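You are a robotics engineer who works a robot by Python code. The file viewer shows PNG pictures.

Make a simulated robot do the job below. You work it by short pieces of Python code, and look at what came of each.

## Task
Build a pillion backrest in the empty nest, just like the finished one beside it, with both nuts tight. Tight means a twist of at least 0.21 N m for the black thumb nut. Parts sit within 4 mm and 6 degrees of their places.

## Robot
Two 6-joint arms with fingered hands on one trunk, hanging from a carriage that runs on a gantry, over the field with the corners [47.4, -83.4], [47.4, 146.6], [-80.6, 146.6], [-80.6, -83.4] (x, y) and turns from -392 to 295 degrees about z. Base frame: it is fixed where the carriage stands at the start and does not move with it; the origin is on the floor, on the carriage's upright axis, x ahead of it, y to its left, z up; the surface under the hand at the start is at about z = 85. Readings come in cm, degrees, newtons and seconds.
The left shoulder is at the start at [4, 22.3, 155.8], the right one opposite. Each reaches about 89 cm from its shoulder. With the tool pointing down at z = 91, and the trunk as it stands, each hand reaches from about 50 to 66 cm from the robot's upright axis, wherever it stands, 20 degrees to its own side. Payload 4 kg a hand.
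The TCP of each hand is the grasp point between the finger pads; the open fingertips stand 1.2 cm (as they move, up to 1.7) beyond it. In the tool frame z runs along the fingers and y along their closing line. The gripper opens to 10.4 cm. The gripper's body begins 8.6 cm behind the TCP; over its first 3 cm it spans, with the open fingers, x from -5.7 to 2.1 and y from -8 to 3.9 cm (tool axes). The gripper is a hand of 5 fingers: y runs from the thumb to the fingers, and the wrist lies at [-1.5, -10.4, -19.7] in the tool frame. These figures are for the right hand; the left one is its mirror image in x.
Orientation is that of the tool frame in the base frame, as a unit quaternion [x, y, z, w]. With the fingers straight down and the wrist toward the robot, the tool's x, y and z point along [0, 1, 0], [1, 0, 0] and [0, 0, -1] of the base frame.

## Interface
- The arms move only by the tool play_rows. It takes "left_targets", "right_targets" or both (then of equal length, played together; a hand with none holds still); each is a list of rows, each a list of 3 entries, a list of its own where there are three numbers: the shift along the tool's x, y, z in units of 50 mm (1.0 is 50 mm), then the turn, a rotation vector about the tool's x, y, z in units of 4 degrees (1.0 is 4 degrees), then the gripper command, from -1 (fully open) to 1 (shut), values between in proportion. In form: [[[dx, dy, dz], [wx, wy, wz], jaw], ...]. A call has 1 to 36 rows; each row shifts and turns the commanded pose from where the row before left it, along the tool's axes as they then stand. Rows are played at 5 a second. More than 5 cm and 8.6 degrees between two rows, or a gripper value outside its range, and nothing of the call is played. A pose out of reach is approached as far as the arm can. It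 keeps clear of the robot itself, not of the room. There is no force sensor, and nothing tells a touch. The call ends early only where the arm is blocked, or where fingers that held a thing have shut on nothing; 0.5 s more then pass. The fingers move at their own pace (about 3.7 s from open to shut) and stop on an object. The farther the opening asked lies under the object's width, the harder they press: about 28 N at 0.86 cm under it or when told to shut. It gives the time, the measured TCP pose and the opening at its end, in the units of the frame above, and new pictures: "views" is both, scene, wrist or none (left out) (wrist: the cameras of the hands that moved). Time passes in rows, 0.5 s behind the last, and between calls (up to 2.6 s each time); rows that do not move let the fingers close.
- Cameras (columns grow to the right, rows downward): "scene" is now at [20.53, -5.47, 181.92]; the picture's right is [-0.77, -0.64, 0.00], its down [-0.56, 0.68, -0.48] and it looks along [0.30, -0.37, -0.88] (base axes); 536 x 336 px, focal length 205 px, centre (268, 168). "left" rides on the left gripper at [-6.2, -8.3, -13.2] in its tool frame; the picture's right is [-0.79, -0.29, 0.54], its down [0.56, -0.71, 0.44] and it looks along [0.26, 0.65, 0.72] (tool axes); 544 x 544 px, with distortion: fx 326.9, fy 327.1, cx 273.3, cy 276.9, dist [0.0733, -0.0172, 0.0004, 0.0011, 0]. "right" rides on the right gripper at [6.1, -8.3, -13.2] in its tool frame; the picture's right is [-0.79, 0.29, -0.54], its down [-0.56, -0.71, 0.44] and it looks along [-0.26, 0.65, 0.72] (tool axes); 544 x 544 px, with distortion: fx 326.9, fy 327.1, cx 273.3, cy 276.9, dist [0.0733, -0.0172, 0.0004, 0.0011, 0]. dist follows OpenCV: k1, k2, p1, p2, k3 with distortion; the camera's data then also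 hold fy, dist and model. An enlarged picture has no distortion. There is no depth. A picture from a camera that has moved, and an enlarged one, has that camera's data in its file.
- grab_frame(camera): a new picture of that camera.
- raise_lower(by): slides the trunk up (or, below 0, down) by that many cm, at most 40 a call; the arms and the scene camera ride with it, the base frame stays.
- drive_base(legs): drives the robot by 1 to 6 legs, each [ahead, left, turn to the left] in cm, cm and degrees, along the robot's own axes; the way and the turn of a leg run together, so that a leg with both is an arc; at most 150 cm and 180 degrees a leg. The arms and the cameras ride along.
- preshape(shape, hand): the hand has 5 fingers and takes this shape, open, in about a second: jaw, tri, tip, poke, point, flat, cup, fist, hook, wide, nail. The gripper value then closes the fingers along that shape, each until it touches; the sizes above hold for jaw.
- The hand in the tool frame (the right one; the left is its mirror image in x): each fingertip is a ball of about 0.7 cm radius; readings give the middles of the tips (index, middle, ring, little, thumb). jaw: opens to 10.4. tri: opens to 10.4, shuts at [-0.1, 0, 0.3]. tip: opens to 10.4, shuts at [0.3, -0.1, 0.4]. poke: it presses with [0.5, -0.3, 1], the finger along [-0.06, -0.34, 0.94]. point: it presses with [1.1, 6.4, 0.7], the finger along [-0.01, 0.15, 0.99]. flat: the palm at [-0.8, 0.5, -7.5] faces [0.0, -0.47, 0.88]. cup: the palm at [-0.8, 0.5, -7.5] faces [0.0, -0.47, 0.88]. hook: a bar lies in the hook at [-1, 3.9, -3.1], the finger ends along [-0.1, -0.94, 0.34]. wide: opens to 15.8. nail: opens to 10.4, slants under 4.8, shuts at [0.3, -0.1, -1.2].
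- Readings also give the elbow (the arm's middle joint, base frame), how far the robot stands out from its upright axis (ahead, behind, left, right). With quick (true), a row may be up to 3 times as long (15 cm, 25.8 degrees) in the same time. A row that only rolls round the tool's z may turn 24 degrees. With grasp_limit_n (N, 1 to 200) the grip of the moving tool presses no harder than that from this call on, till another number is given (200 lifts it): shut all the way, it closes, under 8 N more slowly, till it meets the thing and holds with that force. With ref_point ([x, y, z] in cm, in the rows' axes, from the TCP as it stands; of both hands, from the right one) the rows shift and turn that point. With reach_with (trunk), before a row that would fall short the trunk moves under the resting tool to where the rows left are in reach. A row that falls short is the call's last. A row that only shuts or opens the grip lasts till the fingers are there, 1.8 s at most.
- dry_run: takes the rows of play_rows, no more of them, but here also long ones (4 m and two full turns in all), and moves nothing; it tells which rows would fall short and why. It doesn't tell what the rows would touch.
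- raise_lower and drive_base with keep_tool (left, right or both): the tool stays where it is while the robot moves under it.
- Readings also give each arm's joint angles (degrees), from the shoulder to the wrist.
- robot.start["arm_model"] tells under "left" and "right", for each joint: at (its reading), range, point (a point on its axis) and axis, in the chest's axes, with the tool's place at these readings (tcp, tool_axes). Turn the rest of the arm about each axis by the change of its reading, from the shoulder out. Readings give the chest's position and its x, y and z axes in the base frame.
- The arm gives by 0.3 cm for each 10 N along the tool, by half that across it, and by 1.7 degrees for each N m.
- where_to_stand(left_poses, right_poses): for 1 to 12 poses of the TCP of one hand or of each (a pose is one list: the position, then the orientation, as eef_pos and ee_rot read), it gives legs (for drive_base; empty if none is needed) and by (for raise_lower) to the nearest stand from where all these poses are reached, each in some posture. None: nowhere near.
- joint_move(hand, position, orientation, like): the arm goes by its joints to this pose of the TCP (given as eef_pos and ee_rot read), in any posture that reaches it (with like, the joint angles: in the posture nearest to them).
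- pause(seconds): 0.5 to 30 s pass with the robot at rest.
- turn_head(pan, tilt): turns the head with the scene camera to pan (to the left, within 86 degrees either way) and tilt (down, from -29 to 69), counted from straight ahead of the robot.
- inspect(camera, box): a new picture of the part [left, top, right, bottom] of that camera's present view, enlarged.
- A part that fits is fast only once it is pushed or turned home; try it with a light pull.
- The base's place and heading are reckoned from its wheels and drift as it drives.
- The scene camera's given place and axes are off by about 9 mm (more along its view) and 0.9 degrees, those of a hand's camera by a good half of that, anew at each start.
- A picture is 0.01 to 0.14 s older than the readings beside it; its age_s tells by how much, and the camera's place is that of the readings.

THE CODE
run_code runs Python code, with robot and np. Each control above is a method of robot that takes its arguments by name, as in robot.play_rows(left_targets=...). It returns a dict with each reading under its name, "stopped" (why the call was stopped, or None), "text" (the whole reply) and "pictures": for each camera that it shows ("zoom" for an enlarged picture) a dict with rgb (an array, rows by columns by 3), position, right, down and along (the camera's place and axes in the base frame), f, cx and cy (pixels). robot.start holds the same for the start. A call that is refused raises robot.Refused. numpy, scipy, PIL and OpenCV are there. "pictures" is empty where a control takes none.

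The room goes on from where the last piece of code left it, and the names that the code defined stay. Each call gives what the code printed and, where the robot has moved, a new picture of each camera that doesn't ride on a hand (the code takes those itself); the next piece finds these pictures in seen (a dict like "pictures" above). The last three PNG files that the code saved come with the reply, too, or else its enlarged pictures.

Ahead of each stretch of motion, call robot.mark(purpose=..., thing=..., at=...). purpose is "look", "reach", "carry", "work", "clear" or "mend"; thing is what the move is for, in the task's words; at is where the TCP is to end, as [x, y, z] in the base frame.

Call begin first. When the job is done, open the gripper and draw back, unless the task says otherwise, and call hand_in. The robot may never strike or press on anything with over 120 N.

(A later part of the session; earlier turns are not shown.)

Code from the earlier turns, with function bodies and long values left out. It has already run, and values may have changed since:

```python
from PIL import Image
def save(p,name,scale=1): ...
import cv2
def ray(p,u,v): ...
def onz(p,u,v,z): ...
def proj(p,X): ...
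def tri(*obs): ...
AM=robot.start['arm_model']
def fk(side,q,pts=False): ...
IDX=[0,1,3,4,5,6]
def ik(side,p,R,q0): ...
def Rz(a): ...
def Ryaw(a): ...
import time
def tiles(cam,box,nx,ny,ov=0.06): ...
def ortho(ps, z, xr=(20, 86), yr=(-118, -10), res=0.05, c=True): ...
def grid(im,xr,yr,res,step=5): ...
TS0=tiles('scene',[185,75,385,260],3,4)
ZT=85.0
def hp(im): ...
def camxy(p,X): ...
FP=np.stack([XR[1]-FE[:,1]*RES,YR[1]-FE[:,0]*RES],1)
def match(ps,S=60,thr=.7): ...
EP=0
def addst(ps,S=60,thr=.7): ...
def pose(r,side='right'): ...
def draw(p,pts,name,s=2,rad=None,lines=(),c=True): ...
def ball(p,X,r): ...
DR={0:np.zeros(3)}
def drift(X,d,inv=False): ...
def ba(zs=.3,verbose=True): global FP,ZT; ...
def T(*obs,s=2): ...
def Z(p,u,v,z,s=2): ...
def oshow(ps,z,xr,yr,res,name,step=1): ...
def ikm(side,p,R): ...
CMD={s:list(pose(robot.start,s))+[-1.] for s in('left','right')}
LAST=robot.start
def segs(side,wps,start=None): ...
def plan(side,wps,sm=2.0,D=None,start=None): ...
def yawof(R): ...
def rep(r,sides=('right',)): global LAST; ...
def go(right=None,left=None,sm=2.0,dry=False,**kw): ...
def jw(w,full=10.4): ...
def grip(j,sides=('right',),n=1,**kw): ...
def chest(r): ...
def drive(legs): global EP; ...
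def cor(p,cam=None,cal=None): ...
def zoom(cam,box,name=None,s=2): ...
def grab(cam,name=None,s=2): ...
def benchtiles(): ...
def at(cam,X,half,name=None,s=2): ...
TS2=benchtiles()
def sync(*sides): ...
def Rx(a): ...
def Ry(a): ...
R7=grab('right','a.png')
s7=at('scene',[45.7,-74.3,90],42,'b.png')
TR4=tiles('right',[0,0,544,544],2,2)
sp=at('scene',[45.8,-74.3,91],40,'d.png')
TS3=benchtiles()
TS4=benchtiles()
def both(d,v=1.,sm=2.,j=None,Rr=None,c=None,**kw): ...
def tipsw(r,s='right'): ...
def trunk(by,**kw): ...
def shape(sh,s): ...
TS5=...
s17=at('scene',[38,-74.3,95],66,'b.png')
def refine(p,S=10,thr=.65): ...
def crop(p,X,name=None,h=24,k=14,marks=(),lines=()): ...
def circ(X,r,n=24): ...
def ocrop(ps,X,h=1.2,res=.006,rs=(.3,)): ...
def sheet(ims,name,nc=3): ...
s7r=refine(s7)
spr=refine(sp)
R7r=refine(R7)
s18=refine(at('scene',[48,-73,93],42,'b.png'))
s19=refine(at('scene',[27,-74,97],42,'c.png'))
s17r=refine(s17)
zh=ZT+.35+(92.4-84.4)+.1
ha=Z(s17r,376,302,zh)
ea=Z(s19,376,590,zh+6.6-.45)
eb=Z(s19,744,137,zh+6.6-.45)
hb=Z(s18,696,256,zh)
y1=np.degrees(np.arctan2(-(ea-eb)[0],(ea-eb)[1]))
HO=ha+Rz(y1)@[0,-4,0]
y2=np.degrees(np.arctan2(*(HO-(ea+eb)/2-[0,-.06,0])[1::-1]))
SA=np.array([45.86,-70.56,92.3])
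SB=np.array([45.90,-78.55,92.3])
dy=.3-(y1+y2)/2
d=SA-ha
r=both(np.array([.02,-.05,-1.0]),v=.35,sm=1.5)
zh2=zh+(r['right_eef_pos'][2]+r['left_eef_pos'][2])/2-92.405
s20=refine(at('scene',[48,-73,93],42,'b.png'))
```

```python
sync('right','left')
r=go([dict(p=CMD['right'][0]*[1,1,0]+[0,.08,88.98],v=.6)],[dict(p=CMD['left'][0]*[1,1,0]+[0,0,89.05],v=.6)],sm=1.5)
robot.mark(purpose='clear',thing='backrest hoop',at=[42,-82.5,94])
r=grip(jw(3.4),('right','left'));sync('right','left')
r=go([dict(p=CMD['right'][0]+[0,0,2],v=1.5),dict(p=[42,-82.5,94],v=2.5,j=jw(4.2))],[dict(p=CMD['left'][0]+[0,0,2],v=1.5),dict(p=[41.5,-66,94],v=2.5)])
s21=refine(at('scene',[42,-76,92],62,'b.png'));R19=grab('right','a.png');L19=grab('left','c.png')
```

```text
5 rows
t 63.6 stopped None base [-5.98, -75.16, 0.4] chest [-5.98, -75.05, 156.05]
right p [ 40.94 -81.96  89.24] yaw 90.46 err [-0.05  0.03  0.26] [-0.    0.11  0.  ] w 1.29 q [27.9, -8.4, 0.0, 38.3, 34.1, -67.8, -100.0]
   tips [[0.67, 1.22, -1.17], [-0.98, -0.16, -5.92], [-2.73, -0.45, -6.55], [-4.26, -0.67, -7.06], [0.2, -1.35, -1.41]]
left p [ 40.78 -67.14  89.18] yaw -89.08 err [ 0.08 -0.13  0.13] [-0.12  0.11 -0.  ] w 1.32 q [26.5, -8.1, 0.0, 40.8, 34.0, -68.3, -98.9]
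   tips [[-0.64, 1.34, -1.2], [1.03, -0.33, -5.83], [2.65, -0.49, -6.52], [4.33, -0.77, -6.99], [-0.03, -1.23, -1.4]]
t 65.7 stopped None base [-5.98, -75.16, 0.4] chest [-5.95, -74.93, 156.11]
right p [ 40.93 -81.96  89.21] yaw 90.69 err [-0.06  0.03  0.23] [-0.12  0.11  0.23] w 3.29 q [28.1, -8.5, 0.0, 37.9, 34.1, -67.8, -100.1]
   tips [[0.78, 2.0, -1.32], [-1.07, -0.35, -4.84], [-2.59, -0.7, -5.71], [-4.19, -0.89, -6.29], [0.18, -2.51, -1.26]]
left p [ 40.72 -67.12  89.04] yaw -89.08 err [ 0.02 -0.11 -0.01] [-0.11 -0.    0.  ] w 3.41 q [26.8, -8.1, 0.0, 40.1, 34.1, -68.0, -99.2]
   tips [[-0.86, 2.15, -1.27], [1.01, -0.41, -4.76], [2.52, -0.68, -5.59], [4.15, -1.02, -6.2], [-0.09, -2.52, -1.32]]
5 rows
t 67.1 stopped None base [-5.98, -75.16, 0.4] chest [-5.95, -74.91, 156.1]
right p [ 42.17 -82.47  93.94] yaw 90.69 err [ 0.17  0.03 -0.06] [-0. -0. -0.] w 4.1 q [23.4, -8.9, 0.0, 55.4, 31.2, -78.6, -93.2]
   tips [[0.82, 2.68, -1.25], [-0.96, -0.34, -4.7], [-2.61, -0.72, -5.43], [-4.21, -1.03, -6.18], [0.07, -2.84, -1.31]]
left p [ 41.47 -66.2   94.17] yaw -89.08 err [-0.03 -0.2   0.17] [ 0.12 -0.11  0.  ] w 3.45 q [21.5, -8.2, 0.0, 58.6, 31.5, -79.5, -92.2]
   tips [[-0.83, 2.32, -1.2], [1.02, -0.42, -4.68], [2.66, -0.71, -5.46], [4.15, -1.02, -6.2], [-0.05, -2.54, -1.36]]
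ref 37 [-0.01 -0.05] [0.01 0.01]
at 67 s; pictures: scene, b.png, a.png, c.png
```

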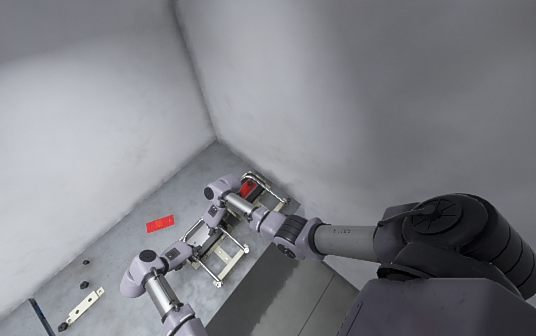

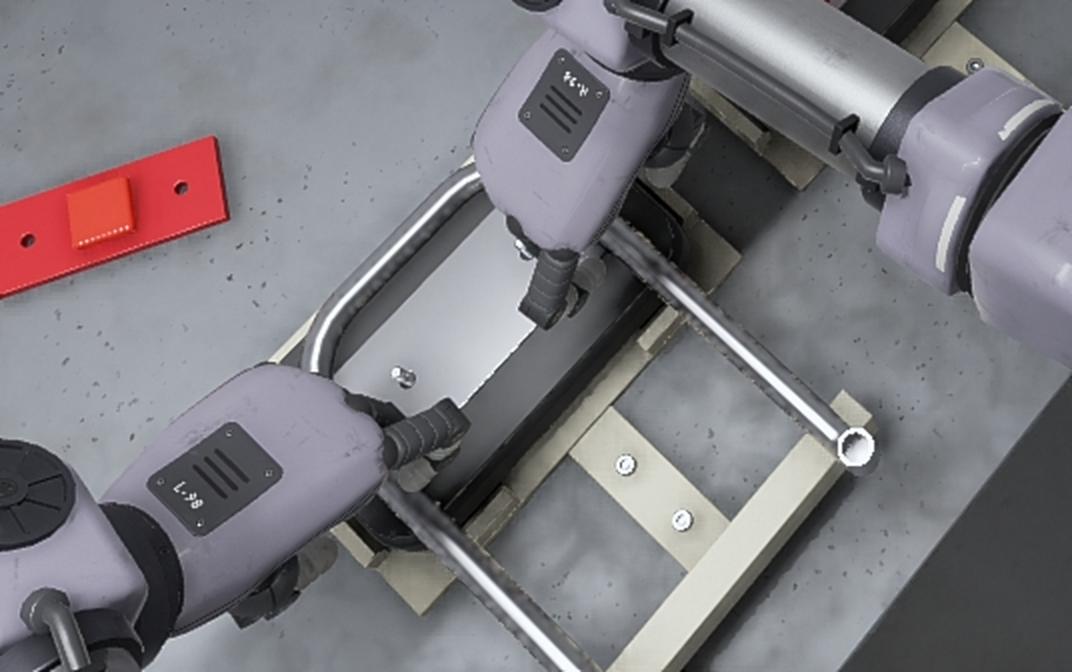

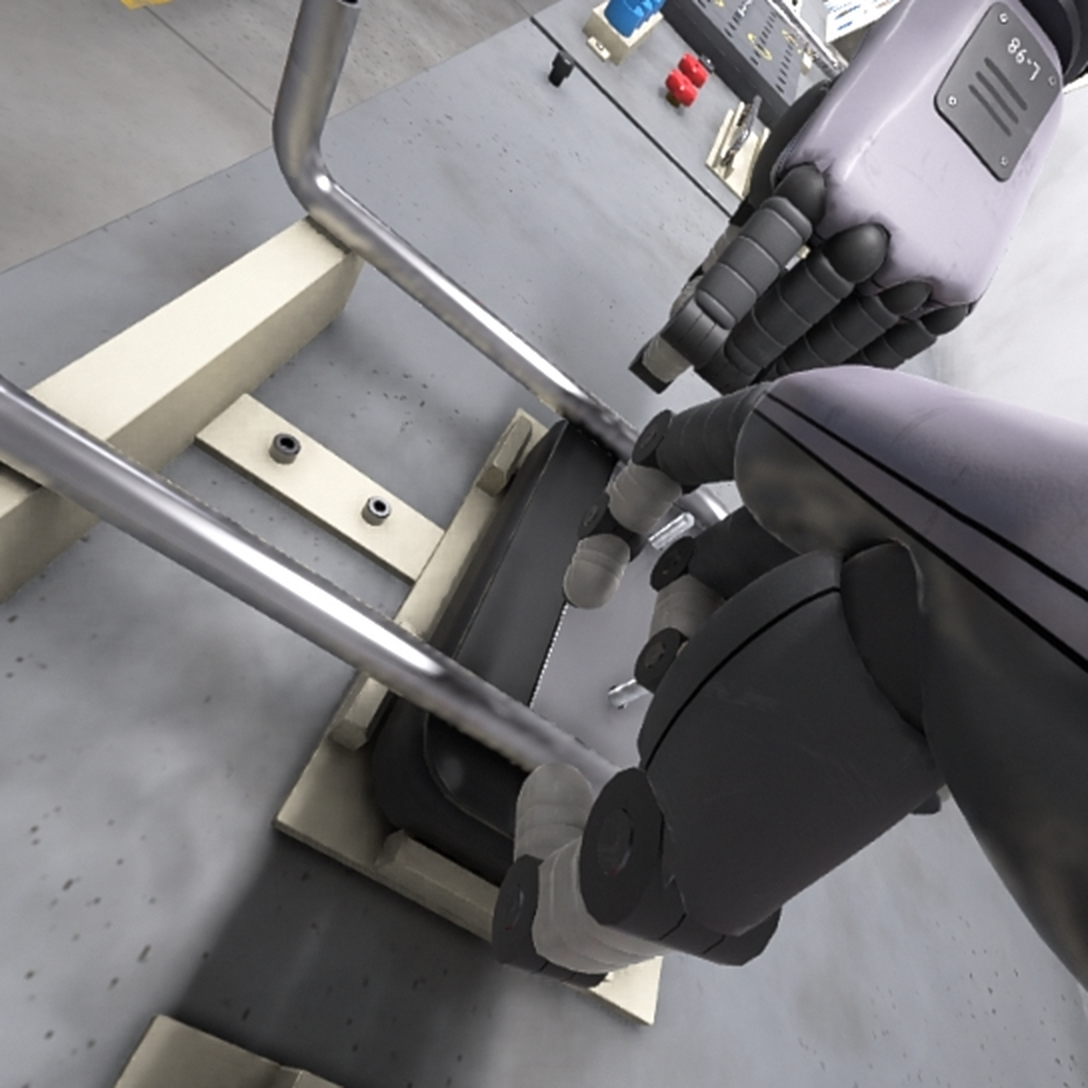

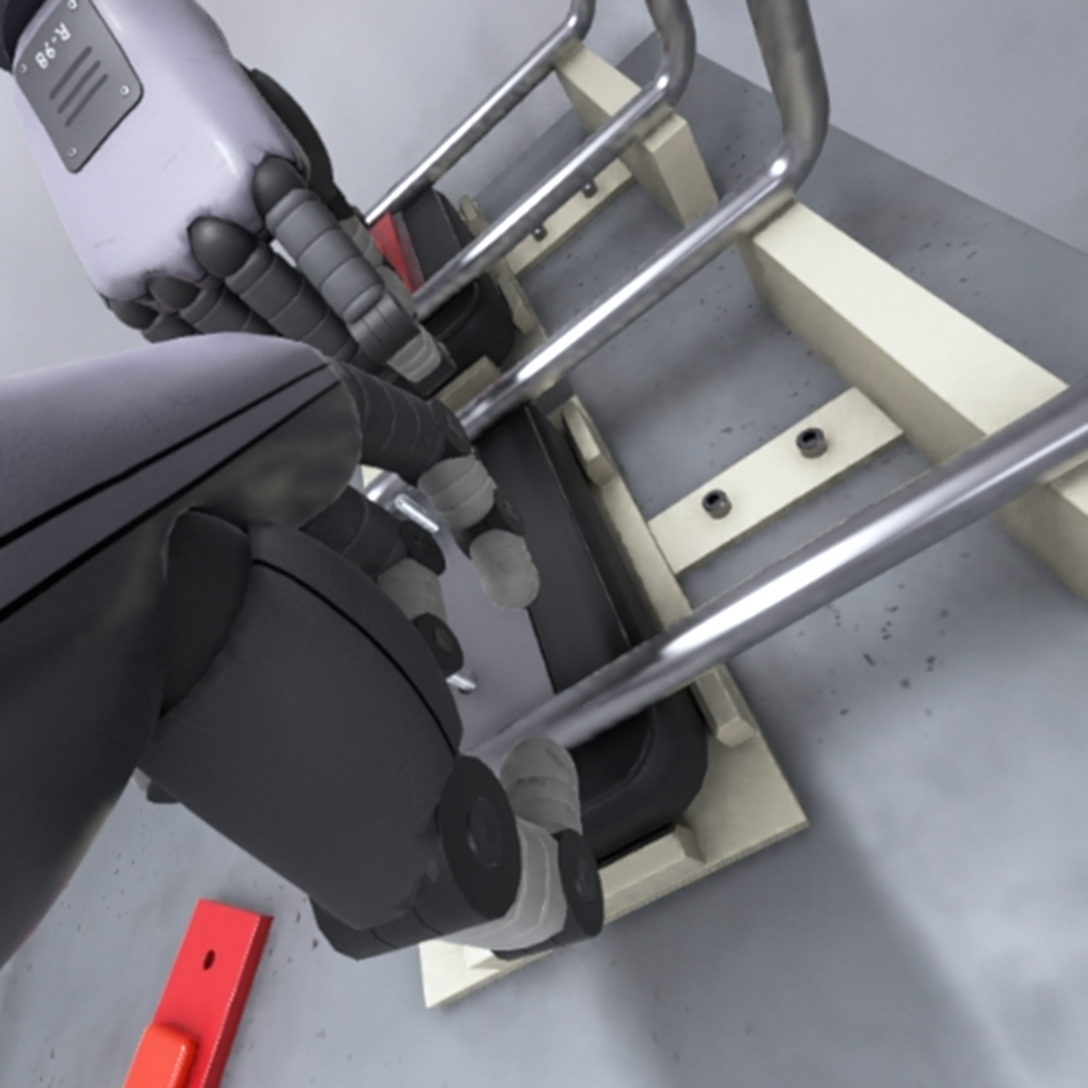

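```python
def fkJ(side,q):
    m=AM[side];R=np.eye(3);t=np.zeros(3);A=[];Pp=[]
    for i in IDX:
        a=AX[side][i];p=PT[side][i];A.append(R@a);Pp.append(R@p+t);th=np.radians(q[i]-m['at'][i]);K=KK[side][i]
        Ri=np.eye(3)+np.sin(th)*K[0]+(1-np.cos(th))*K[1];t=t+R@(p-Ri@p);R=R@Ri
    p=R@m['tcp']+t;A=np.array(A);Pp=np.array(Pp)
    return p,R@np.array(m['tool_axes']).T,np.r_[np.cross(A,p-Pp).T,20*A.T],Pp
AX={s:[np.array(a)/max(np.linalg.norm(a),1e-9) for a in AM[s]['axis']] for s in AM if s in('left','right')}
PT={s:np.array(AM[s]['point'],float) for s in AX}
def sk(a): K=np.array([[0,-a[2],a[1]],[a[2],0,-a[0]],[-a[1],a[0],0]]);return K,K@K
KK={s:[sk(a) for a in AX[s]] for s in AX};RG=np.array(AM['right']['range'])
def ikf(p,R,q,side='right',n=25):
    q=np.array(q,float)
    for _ in range(n):
        pp,RR_,J,Pp=fkJ(side,q);E=R@RR_.T;w=np.array([E[2,1]-E[1,2],E[0,2]-E[2,0],E[1,0]-E[0,1]])/2
        s_=np.linalg.norm(w);w=w*np.arctan2(s_,(np.trace(E)-1)/2)/max(s_,1e-9);e=np.r_[p-pp,20*w]
        if np.linalg.norm(e)<.02: break
        dq=np.degrees(np.linalg.solve(J.T@J+.05*np.eye(6),J.T@e));q[IDX]+=dq*min(1,25/np.abs(dq).max())
    mg=min((q-RG[:,0])[IDX].min(),(RG[:,1]-q)[IDX].min(),q[1]+12,q[3]-15)
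    return q,(mg if np.linalg.norm(e)<.05 else -99),Pp[2]
def rel(b,p,yaw): return Rz(-b[2])@(np.array(p,float)-[b[0],b[1],b[3]]),Ryaw(yaw-b[2])
def yrange(b,p,y0,st=12):
    q0,m,el=ikf(*rel(b,p,y0),[0,30,0,80,10,-45,0],n=60)
    if m<2 or q0[5]>0: return None
    out=[];ey=0;mx=0
    for sg in(-1,1):
        q=q0;a=y0
        while abs(a-y0)<200:
            q1,m,el=ikf(*rel(b,p,a+sg*st),q)
            if m<2 or np.abs(q1-q).max()>2.6*st:break
            q=q1;a+=sg*st;ey=min(ey,b[1]+(Rz(b[2])@el)[1])
        out.append(a)
    return out+[round(ey)]
t=time.time()
for bz in(150,156):
 for h in(0,15,30,45):
  for bx in(8,14,20):
   for by in(-46,-38,-30,-22):
    b=(bx,by,h,bz)
    red=ikf(*rel(b,[66.4,-65.6,85.2],-30),[0,30,0,80,10,-45,0],n=60)[1]
    n2=[y for y in(30,60,90,120) if min(ikf(*rel(b,[61.7,-19.5,z],y),[10,10,0,80,20,-65,-30],n=60)[1] for z in(87,95))>2]
    if red>2 and n2: print(b,round(red),n2,yrange(b,[45.9,-70.6,93],h),yrange(b,[45.9,-78.6,93],h))
print(time.time()-t)
```

```text
(8, -22, 15, 150) 31 [90] [15, 15, 0] [15, 87, -75]
(14, -22, 15, 150) 37 [120] None None
(8, -38, 30, 150) 33 [90] None None
(8, -30, 30, 150) 41 [60, 90, 120] None None
(8, -22, 30, 150) 41 [30, 60, 90, 120] None None
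(14, -30, 30, 150) 41 [90, 120] None None
(14, -22, 30, 150) 41 [60, 90, 120] None None
(20, -30, 30, 150) 35 [120] None None
(20, -22, 30, 150) 31 [60, 90, 120] None None
(8, -46, 45, 150) 36 [60, 90] None None
(8, -38, 45, 150) 39 [30, 60, 90, 120] None None
(8, -30, 45, 150) 34 [30, 60, 90, 120] None None
(8, -22, 45, 150) 32 [30, 60, 90, 120] None None
(14, -46, 45, 150) 33 [90, 120] None None
(14, -38, 45, 150) 31 [60, 90, 120] None None
(14, -30, 45, 150) 24 [30, 60, 90, 120] None None
(14, -22, 45, 150) 21 [30, 60, 90, 120] None None
(20, -46, 45, 150) 28 [120] None None
(20, -38, 45, 150) 24 [90, 120] None None
(20, -30, 45, 150) 17 [60, 90, 120] None None
(20, -22, 45, 150) 13 [30, 60, 90, 120] None None
(14, -22, 15, 156) 20 [90] [15, 15, 0] [15, 63, -72]
(8, -30, 30, 156) 24 [60, 90] None None
(8, -22, 30, 156) 4 [30, 60, 90] None None
(14, -30, 30, 156) 36 [60, 90, 120] None None
(14, -22, 30, 156) 28 [30, 60, 90, 120] None None
(20, -30, 30, 156) 34 [90, 120] None None
(20, -22, 30, 156) 38 [60, 90, 120] None None
(8, -46, 45, 156) 32 [60] None None
(8, -38, 45, 156) 38 [30, 60, 90] None None
(8, -30, 45, 156) 30 [30, 60, 90, 120] None None
(14, -46, 45, 156) 29 [90] None None
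(14, -38, 45, 156) 36 [60, 90, 120] None None
(14, -30, 45, 156) 36 [30, 60, 90, 120] None None
(14, -22, 45, 156) 22 [30, 60, 90, 120] None None
(20, -46, 45, 156) 25 [120] None None
(20, -38, 45, 156) 32 [90, 120] None None
(20, -30, 45, 156) 28 [60, 90, 120] None None
(20, -22, 45, 156) 18 [30, 60, 90, 120] None None
3.574409008026123
at 67 s; pictures: none, as the robot has not moved
```

```python
for bz in(152,156,159):
  for bx in(4,8,12):
   for by in(-50,-46,-42,-38):
    b=(bx,by,0,bz)
    red=ikf(*rel(b,[66.4,-65.6,85.1],-30),[0,30,0,80,10,-45,0],n=60)[1]
    print(b,round(red),yrange(b,[45.9,-70.6,93.3],0),yrange(b,[45.9,-78.6,93.3],0))
sheet([ortho(TS5,85.93,(60,73),(-73,-58),.02),ortho(TR4,85.93,(60,73),(-73,-58),.02),ortho(TS0,85.93,(60,73),(-73,-58),.02),ortho(TS2,85.93,(60,73),(-73,-58),.02)],'a.png',2)
```

```text
(4, -50, 0, 152) -99 None [-60, 144, -82]
(4, -46, 0, 152) -99 [-12, 132, -75] [-168, 156, -81]
(4, -42, 0, 152) -99 [-60, 144, -74] [-168, 156, -80]
(4, -38, 0, 152) -99 [-168, 156, -73] [-168, 156, -78]
(8, -50, 0, 152) -99 None [-48, 120, -84]
(8, -46, 0, 152) -3 [-12, 120, -76] [-144, 132, -83]
(8, -42, 0, 152) 1 [-48, 120, -76] [-156, 132, -82]
(8, -38, 0, 152) 3 [-144, 132, -75] [-156, 132, -80]
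(12, -50, 0, 152) -1 None [-48, 120, -85]
(12, -46, 0, 152) 2 [-12, 120, -77] [-144, 120, -84]
(12, -42, 0, 152) 5 [-48, 120, -77] [-144, 132, -84]
(12, -38, 0, 152) 9 [-144, 120, -76] [-144, 132, -82]
(4, -50, 0, 156) -99 [0, 168, -75] [-72, 168, -81]
(4, -46, 0, 156) -99 [-24, 168, -74] [-168, 156, -80]
(4, -42, 0, 156) -99 [-72, 168, -73] [-168, 120, -79]
(4, -38, 0, 156) -99 [-168, 156, -72] [-156, 96, -77]
(8, -50, 0, 156) -99 None [-60, 168, -82]
(8, -46, 0, 156) -99 [-24, 168, -75] [-168, 156, -81]
(8, -42, 0, 156) -99 [-60, 168, -74] [-168, 156, -80]
(8, -38, 0, 156) -99 [-168, 156, -73] [-168, 156, -78]
(12, -50, 0, 156) -99 None [-60, 144, -83]
(12, -46, 0, 156) -99 [-12, 144, -76] [-168, 156, -82]
(12, -42, 0, 156) -6 [-60, 144, -75] [-168, 156, -81]
(12, -38, 0, 156) -5 [-168, 156, -74] [-168, 156, -80]
(4, -50, 0, 159) -99 [0, 144, -75] [-144, 120, -81]
(4, -46, 0, 159) -99 [-36, 132, -74] [-144, 108, -79]
(4, -42, 0, 159) -99 [-144, 120, -73] [-144, 96, -77]
(4, -38, 0, 159) -99 [-144, 108, -71] [-132, 84, -75]
(8, -50, 0, 159) -99 [0, 168, -75] [-84, 168, -81]
(8, -46, 0, 159) -99 [-24, 168, -74] [-168, 156, -80]
(8, -42, 0, 159) -99 [-84, 168, -73] [-168, 156, -79]
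(8, -38, 0, 159) -99 [-168, 156, -72] [-168, 108, -77]
(12, -50, 0, 159) -99 None [-72, 168, -82]
(12, -46, 0, 159) -99 [-24, 168, -75] [-168, 156, -81]
(12, -42, 0, 159) -99 [-72, 168, -74] [-168, 156, -80]
(12, -38, 0, 159) -99 [-168, 156, -73] [-168, 156, -78]
at 67 s; pictures: a.png
```

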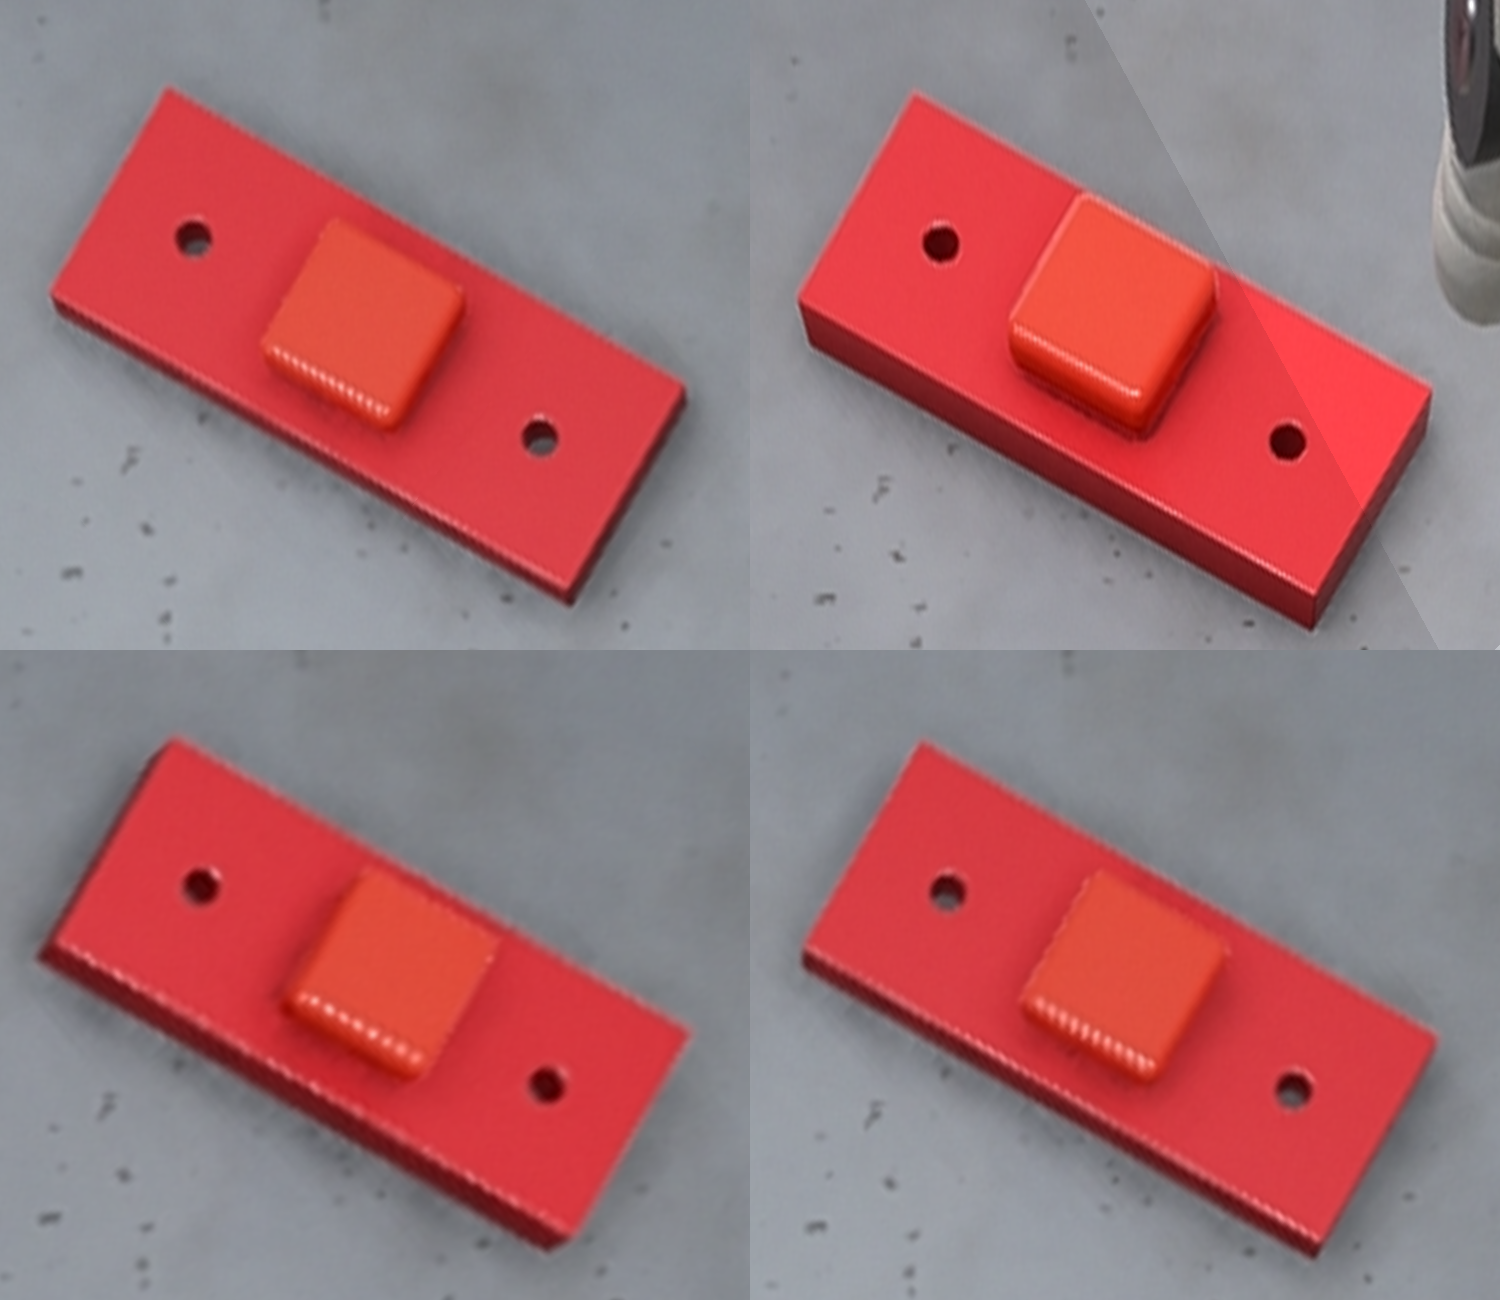

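```python
RC=np.array([66.27,-65.33,0]);RY=-29.8
robot.mark(purpose='reach',thing='red plate',at=[66.2,-65.7,85.4])
def leg(x,y,h):
    b=LAST['robot x, y, heading'];c=LAST['chest position'];d=Rz(-b[2])@[x-c[0],y-c[1],0];return [d[0],d[1],h-b[2]]
r=drive([leg(16,-36,.4)])
TS6=benchtiles();addst(TS6,S=25);ba()
RC=drift(RC,DR[EP-1]);print(RC)
sync('right','left')
pr=RC+Ryaw(RY)@[-.4,.05,0]
WR=[dict(p=pr+[0,0,92.5],R=Ryaw(RY+10),j=jw(4.3)),dict(p=pr+[0,0,88.5],R=Ryaw(RY),v=2.5)]
WL=[dict(p=[54,0,101],R=Ryaw(-20)),dict(p=[53,1,102],R=Ryaw(-15))]
d=go(WR,WL,dry=True)
if 'every row' in d['text']:
    r=go(WR,WL)
    TR8=tiles('right',[0,0,544,544],2,2);addst(TR8,S=15)
    R20=grab('right','a.png');s22=refine(at('scene',RC+[0,0,86],45,'b.png'))
```

```text
t 70.1 stopped None base [16.1, -35.96, 0.1] chest [16.07, -36.17, 156.19]
right p [ 64.08 -43.83  94.11] yaw 90.57 err [ 0.17  0.03 -0.06] [-0.  0.  0.] w 4.12 q [23.4, -8.9, 0.0, 55.3, 31.2, -78.6, -93.2]
   tips [[0.81, 2.83, -1.24], [-0.96, -0.34, -4.7], [-2.61, -0.72, -5.43], [-4.21, -1.03, -6.18], [0.07, -2.84, -1.31]]
left p [ 63.6  -27.27  94.  ] yaw -89.20 err [-0.03 -0.2   0.17] [-0.    0.11 -0.01] w 3.45 q [21.7, -8.1, 0.0, 58.3, 31.6, -79.4, -92.3]
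   tips [[-0.83, 2.32, -1.2], [1.02, -0.42, -4.68], [2.66, -0.71, -5.46], [4.15, -1.02, -6.2], [-0.05, -2.54, -1.36]]
[54.2, 9.4, 28.6, 28.6]
scene 321 matches; shift [0.06 0.19] spread [0.1  0.15]
scene [-0.62  0.96 -0.48 -0.08  0.84 -0.16] sd [0.04 0.05 0.1  0.02 0.04 0.06]
right [-0.08 -0.26 -0.03  0.41 -0.34  0.07] sd [0.04 0.03 0.05 0.04 0.04 0.05]
z 85.23 sd 0.08 drift {4: array([0., 0., 0.]), 0: array([ 0.05, -0.13, -0.02]), 1: array([0.01, 0.02, 0.01]), 2: array([-0.01,  0.04,  0.  ]), 3: array([ 0.01,  0.17, -0.01])}
med err [0.008, 0.005, 0.011, 0.01, 0.011, 0.011, 0.007, 0.01, 0.009, 0.011, 0.006, 0.01, 0.007, 0.007] max station [0.07 0.04 0.12 0.08 0.1  0.06]
[ 66.28 -65.16   0.  ]
18 rows: every row is in reach
left fingertips at the last pose, as now bent (base frame): [[54.9, -0.4, 103.3], [52.8, 2.0, 106.8], [52.9, 3.6, 107.6], [53.0, 5.3, 108.3], [50.5, 1.6, 103.4]]
right fingertips at the last pose, as now bent (base frame): [[69.0, -66.1, 89.6], [65.4, -66.2, 93.2], [64.2, -67.3, 93.9], [63.2, -68.6, 94.6], [63.7, -63.9, 89.7]]
18 rows
t 74.1 stopped None base [16.12, -35.93, 0.1] chest [16.08, -36.14, 156.18]
right p [ 66.12 -65.37  88.5 ] yaw -29.84 err [-0.01  0.16  0.  ] [-0.04 -0.16 -0.04] w 4.13 q [9.6, -1.9, 0.0, 51.2, -37.5, -32.9, 56.7]
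   tips [[0.81, 2.83, -1.24], [-0.96, -0.34, -4.7], [-2.61, -0.72, -5.43], [-4.21, -1.03, -6.18], [0.07, -2.84, -1.31]]
left p [ 53.03   1.   102.08] yaw -14.95 err [0.03 0.   0.08] [ 0.05 -0.25  0.05] w 3.45 q [-21.4, 28.5, 0.0, 110.1, 30.8, -49.5, -7.5]
   tips [[-0.83, 2.32, -1.2], [1.02, -0.42, -4.68], [2.66, -0.71, -5.46], [4.15, -1.02, -6.2], [-0.05, -2.54, -1.36]]
right 24 matches; shift [-0.01  0.06] spread [0.01 0.02]
ref 92 [-0.04 -0.02] [0.01 0.04]
at 74 s; pictures: scene, a.png, b.png
```

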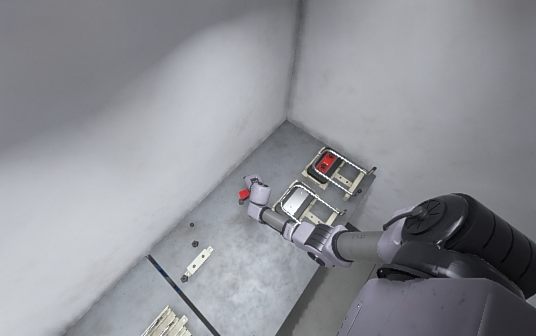

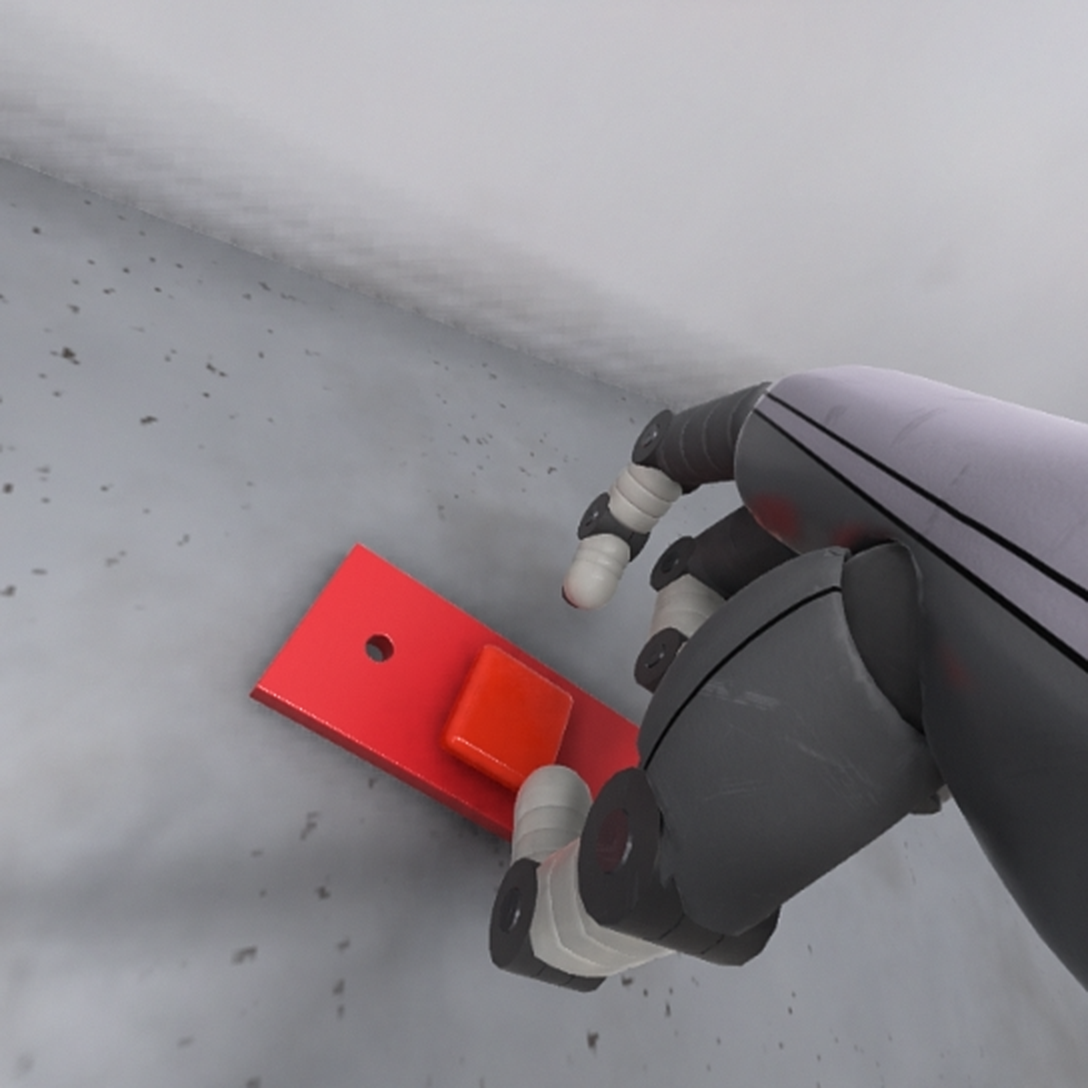

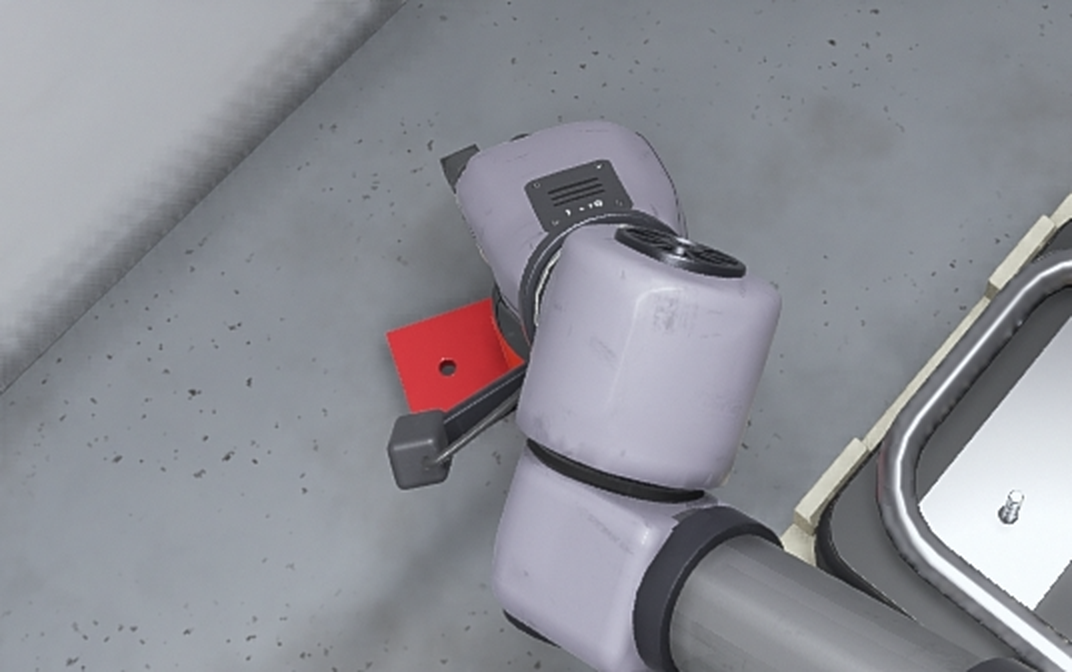

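```python
h_=T((s22,447,367),(R20,379,648));print(h_,Z(R20,379,648,86.0),Z(R20,360,544,86),Z(R20,252,690,86))
hA=Z(R20,379,648,86.0);RC=hA+Rz(RY)@[0,-4,0];RC[2]=0;print(RC)
pr=RC+Ryaw(RY)@[-.4,.05,0];sync()
robot.mark(purpose='reach',thing='red plate',at=[float(pr[0]),float(pr[1]),85.28])
r=go([dict(p=pr+[0,0,86.3],R=Ryaw(RY),v=1.3,j=jw(3.75)),dict(p=pr+[0,0,85.25],v=.6)])
r=grip(1,grasp_limit_n=10)
tr=tipsw(LAST);R21=grab('right','a.png');a=at('right',tr[[0,4]].mean(0),80,'c1.png')
```

```text
(array([ 68.35, -61.86,  85.57]), [0.01, 0.01]) [ 68.19 -61.69  86.  ] [ 71.19 -61.23  86.  ] [ 67.02 -58.73  86.  ]
[ 66.2  -65.16   0.  ]
6 rows
t 75.6 stopped None base [16.12, -35.93, 0.1] chest [16.09, -36.15, 156.2]
right p [ 66.23 -65.75  85.23] yaw -29.74 err [ 0.18 -0.21 -0.02] [ 0.06 -0.1   0.06] w 3.67 q [14.2, -0.6, 0.0, 36.0, -48.1, -24.5, 69.8]
   tips [[0.77, 2.39, -1.2], [-0.99, -0.28, -4.75], [-2.61, -0.72, -5.43], [-4.17, -0.98, -6.08], [0.12, -2.71, -1.34]]
t 76.9 stopped None base [16.12, -35.93, 0.1] chest [16.1, -36.14, 156.18]
right p [ 66.25 -65.72  85.19] yaw -29.74 err [ 0.2  -0.18 -0.06] [0.1  0.06 0.06] w 2.92 q [14.3, -0.6, 0.0, 35.9, -48.1, -24.5, 69.9]
   tips [[0.75, 1.91, -1.28], [-1.05, -0.29, -5.27], [-2.61, -0.72, -6.08], [-4.2, -0.88, -6.63], [0.03, -2.3, -1.42]]
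at 77 s; pictures: scene, a.png, c1.png
```

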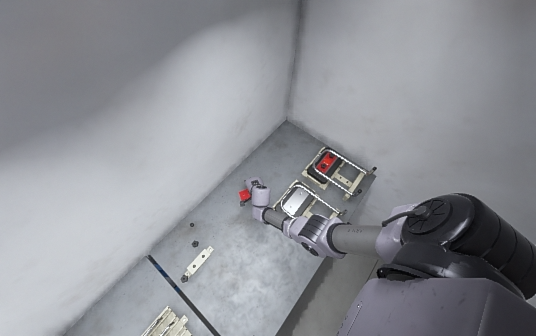

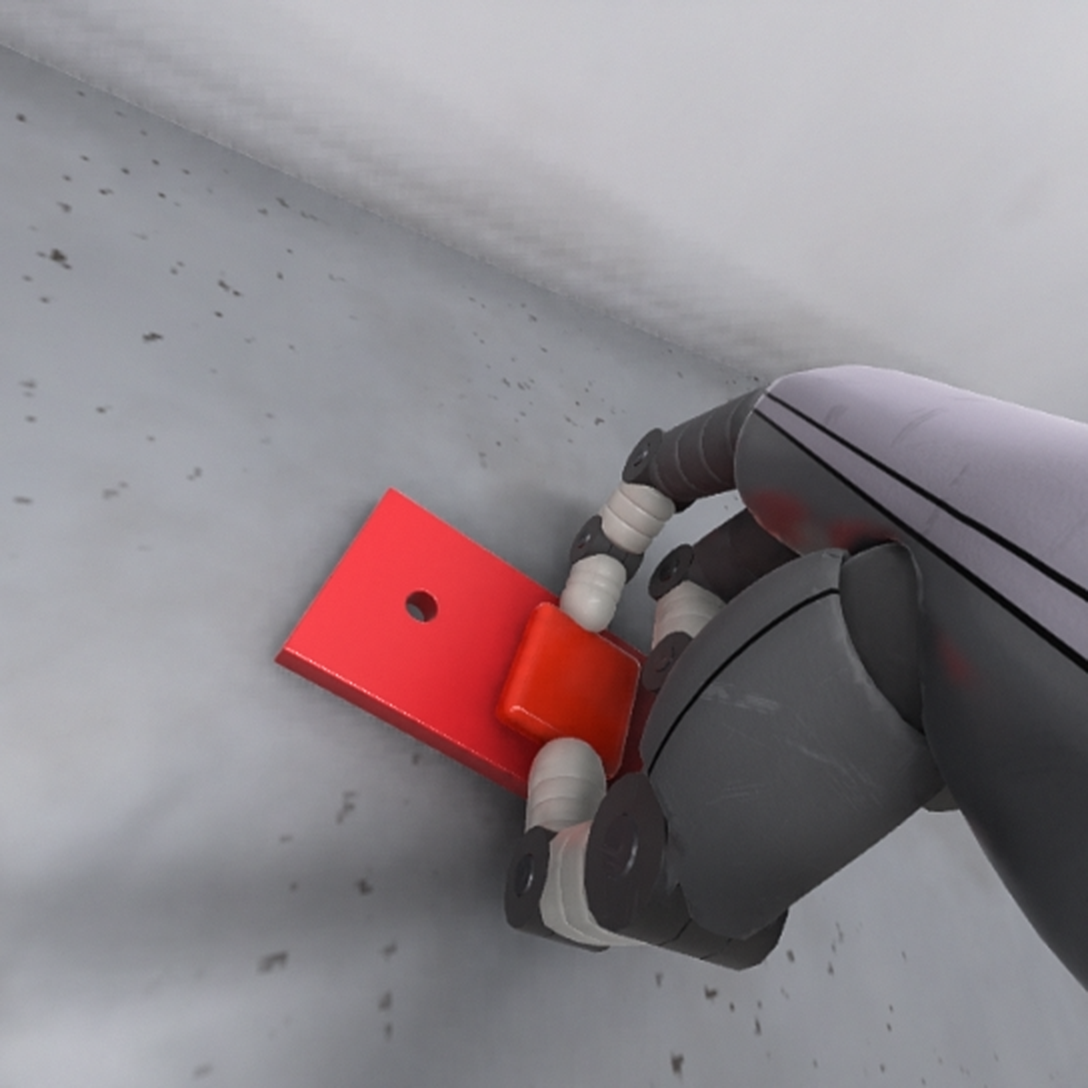

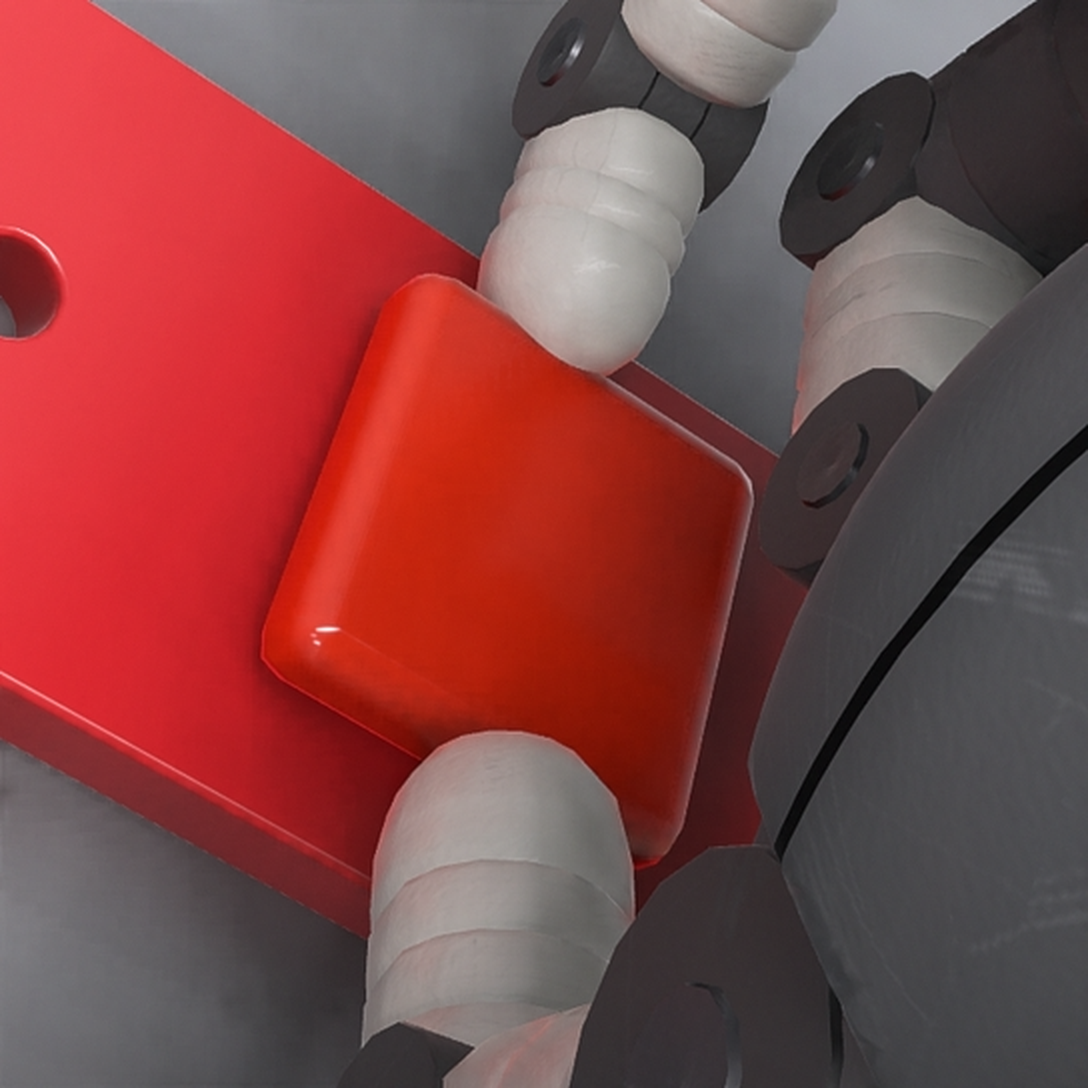

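```python
s23=refine(at('scene',[49,-74,92],44,'b.png'));r21=LAST
robot.mark(purpose='carry',thing='red plate',at=[45.9,-74.9,90.2])
sync();r=go([dict(p=CMD['right'][0]+[0,0,2.4],v=.8)],sm=1.5)
R22=grab('right','a.png')
```

```text
ref 19 [-0.02 -0.  ] [0.11 0.12]
5 rows
t 78.4 stopped None base [16.12, -35.93, 0.1] chest [16.09, -36.14, 156.18]
right p [ 66.15 -65.49  87.63] yaw -29.64 err [-0.1   0.23  0.04] [ 0.  -0.   0.1] w 2.85 q [10.7, -1.5, 0.0, 47.6, -38.9, -30.9, 58.8]
   tips [[0.86, 1.92, -1.26], [-0.97, -0.22, -5.78], [-2.68, -0.5, -6.61], [-4.3, -0.61, -7.15], [-0.01, -2.24, -1.31]]
at 78 s; pictures: scene, b.png, a.png
```

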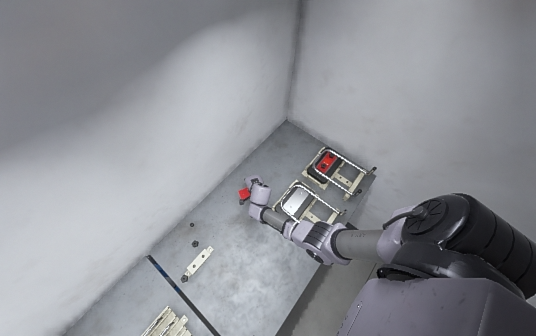

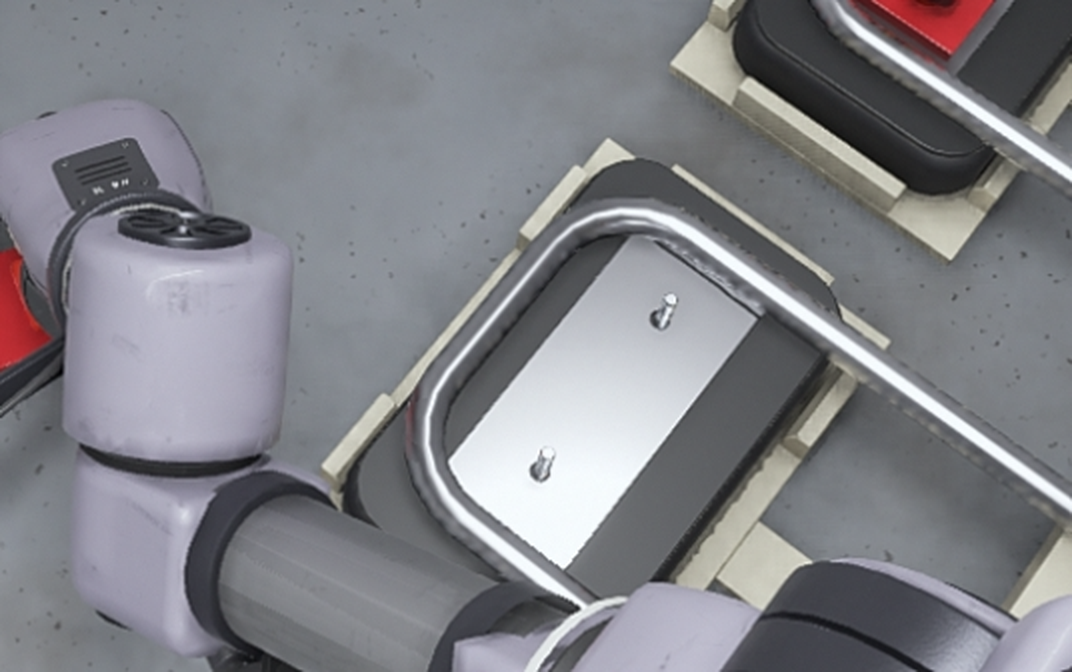

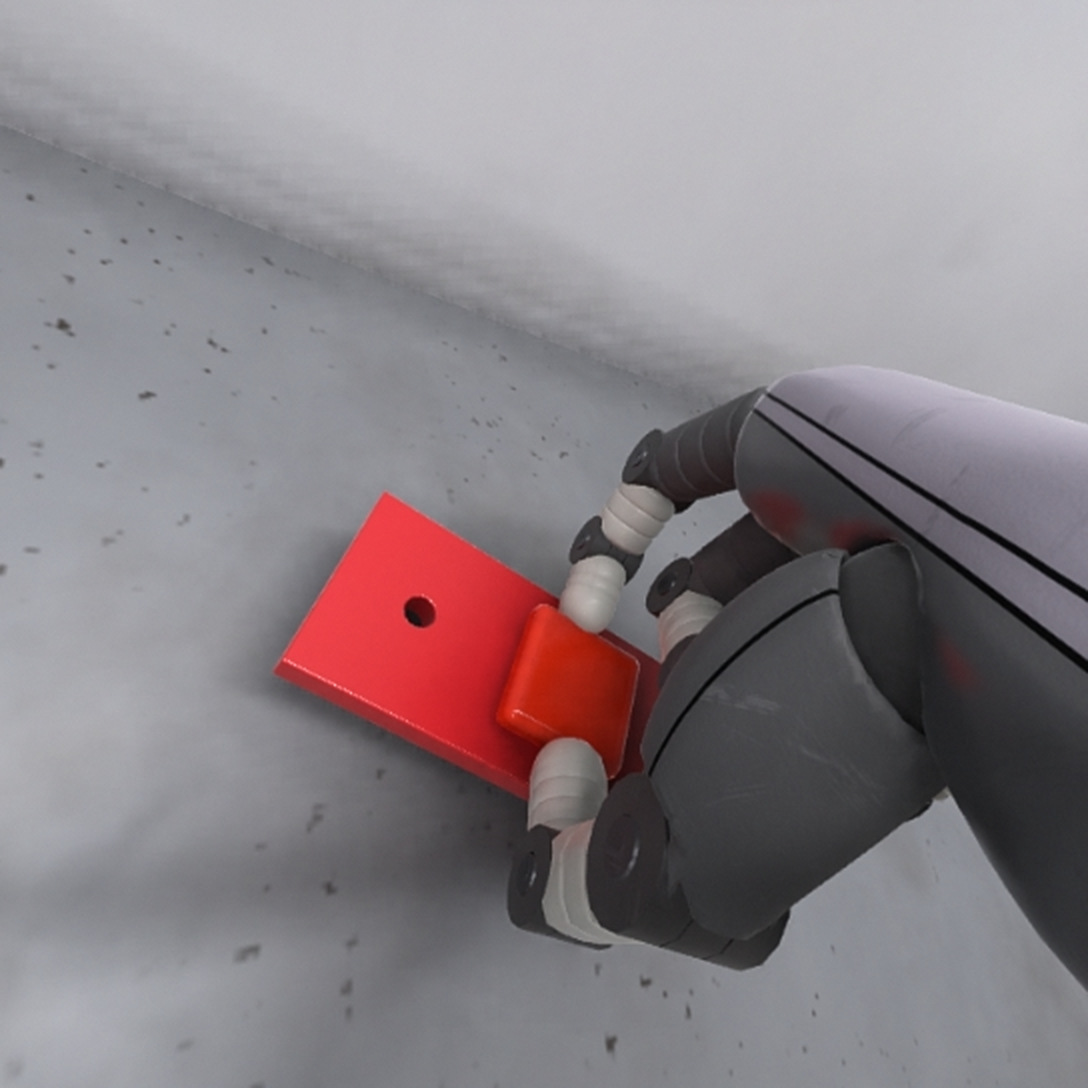

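```python
SA=Z(s23,548,453,92.3);SB=Z(s23,670,299,92.3);print(SA,SB, T((s23,548,453),(s21,397,373)))
SM=(SA+SB)/2;SY=np.degrees(np.arctan2(-(SA-SB)[0],(SA-SB)[1]));print(SY)
sync();p0=CMD['right'][0];pt=SM*[1,1,0]+[2.3,-.3,94.3]
r=go([dict(p=p0+[-1.5,-.7,4.5],v=2.2),dict(p=[59,-69.5,94.8],R=Ryaw(-18),v=3),dict(p=pt,R=Ryaw(SY),v=3)])
R23=grab('right','a.png');s24=refine(at('scene',[49,-74,92],44,'b.png'));P,Rm=pose(LAST)
R23z=at('right',P+[-.5,3.3,.3],115,'c.png')
```

```text
[ 45.84 -70.46  92.3 ] [ 45.89 -78.43  92.3 ] (array([ 45.82, -70.45,  92.26]), [0.03, 0.03])
0.3019032656147104
11 rows
t 81.1 stopped None base [16.12, -35.93, 0.1] chest [16.1, -36.13, 156.19]
right p [ 48.14 -74.88  94.4 ] yaw 0.32 err [-0.03 -0.14  0.1 ] [-0.24 -0.08  0.02] w 2.85 q [-26.3, 21.2, 0.0, 98.7, 16.2, -34.9, 5.4]
   tips [[0.86, 1.92, -1.26], [-0.97, -0.22, -5.78], [-2.68, -0.5, -6.61], [-4.3, -0.61, -7.15], [-0.01, -2.24, -1.31]]
ref 36 [-0.04  0.01] [0.01 0.01]
at 81 s; pictures: scene, a.png, b.png, c.png
```

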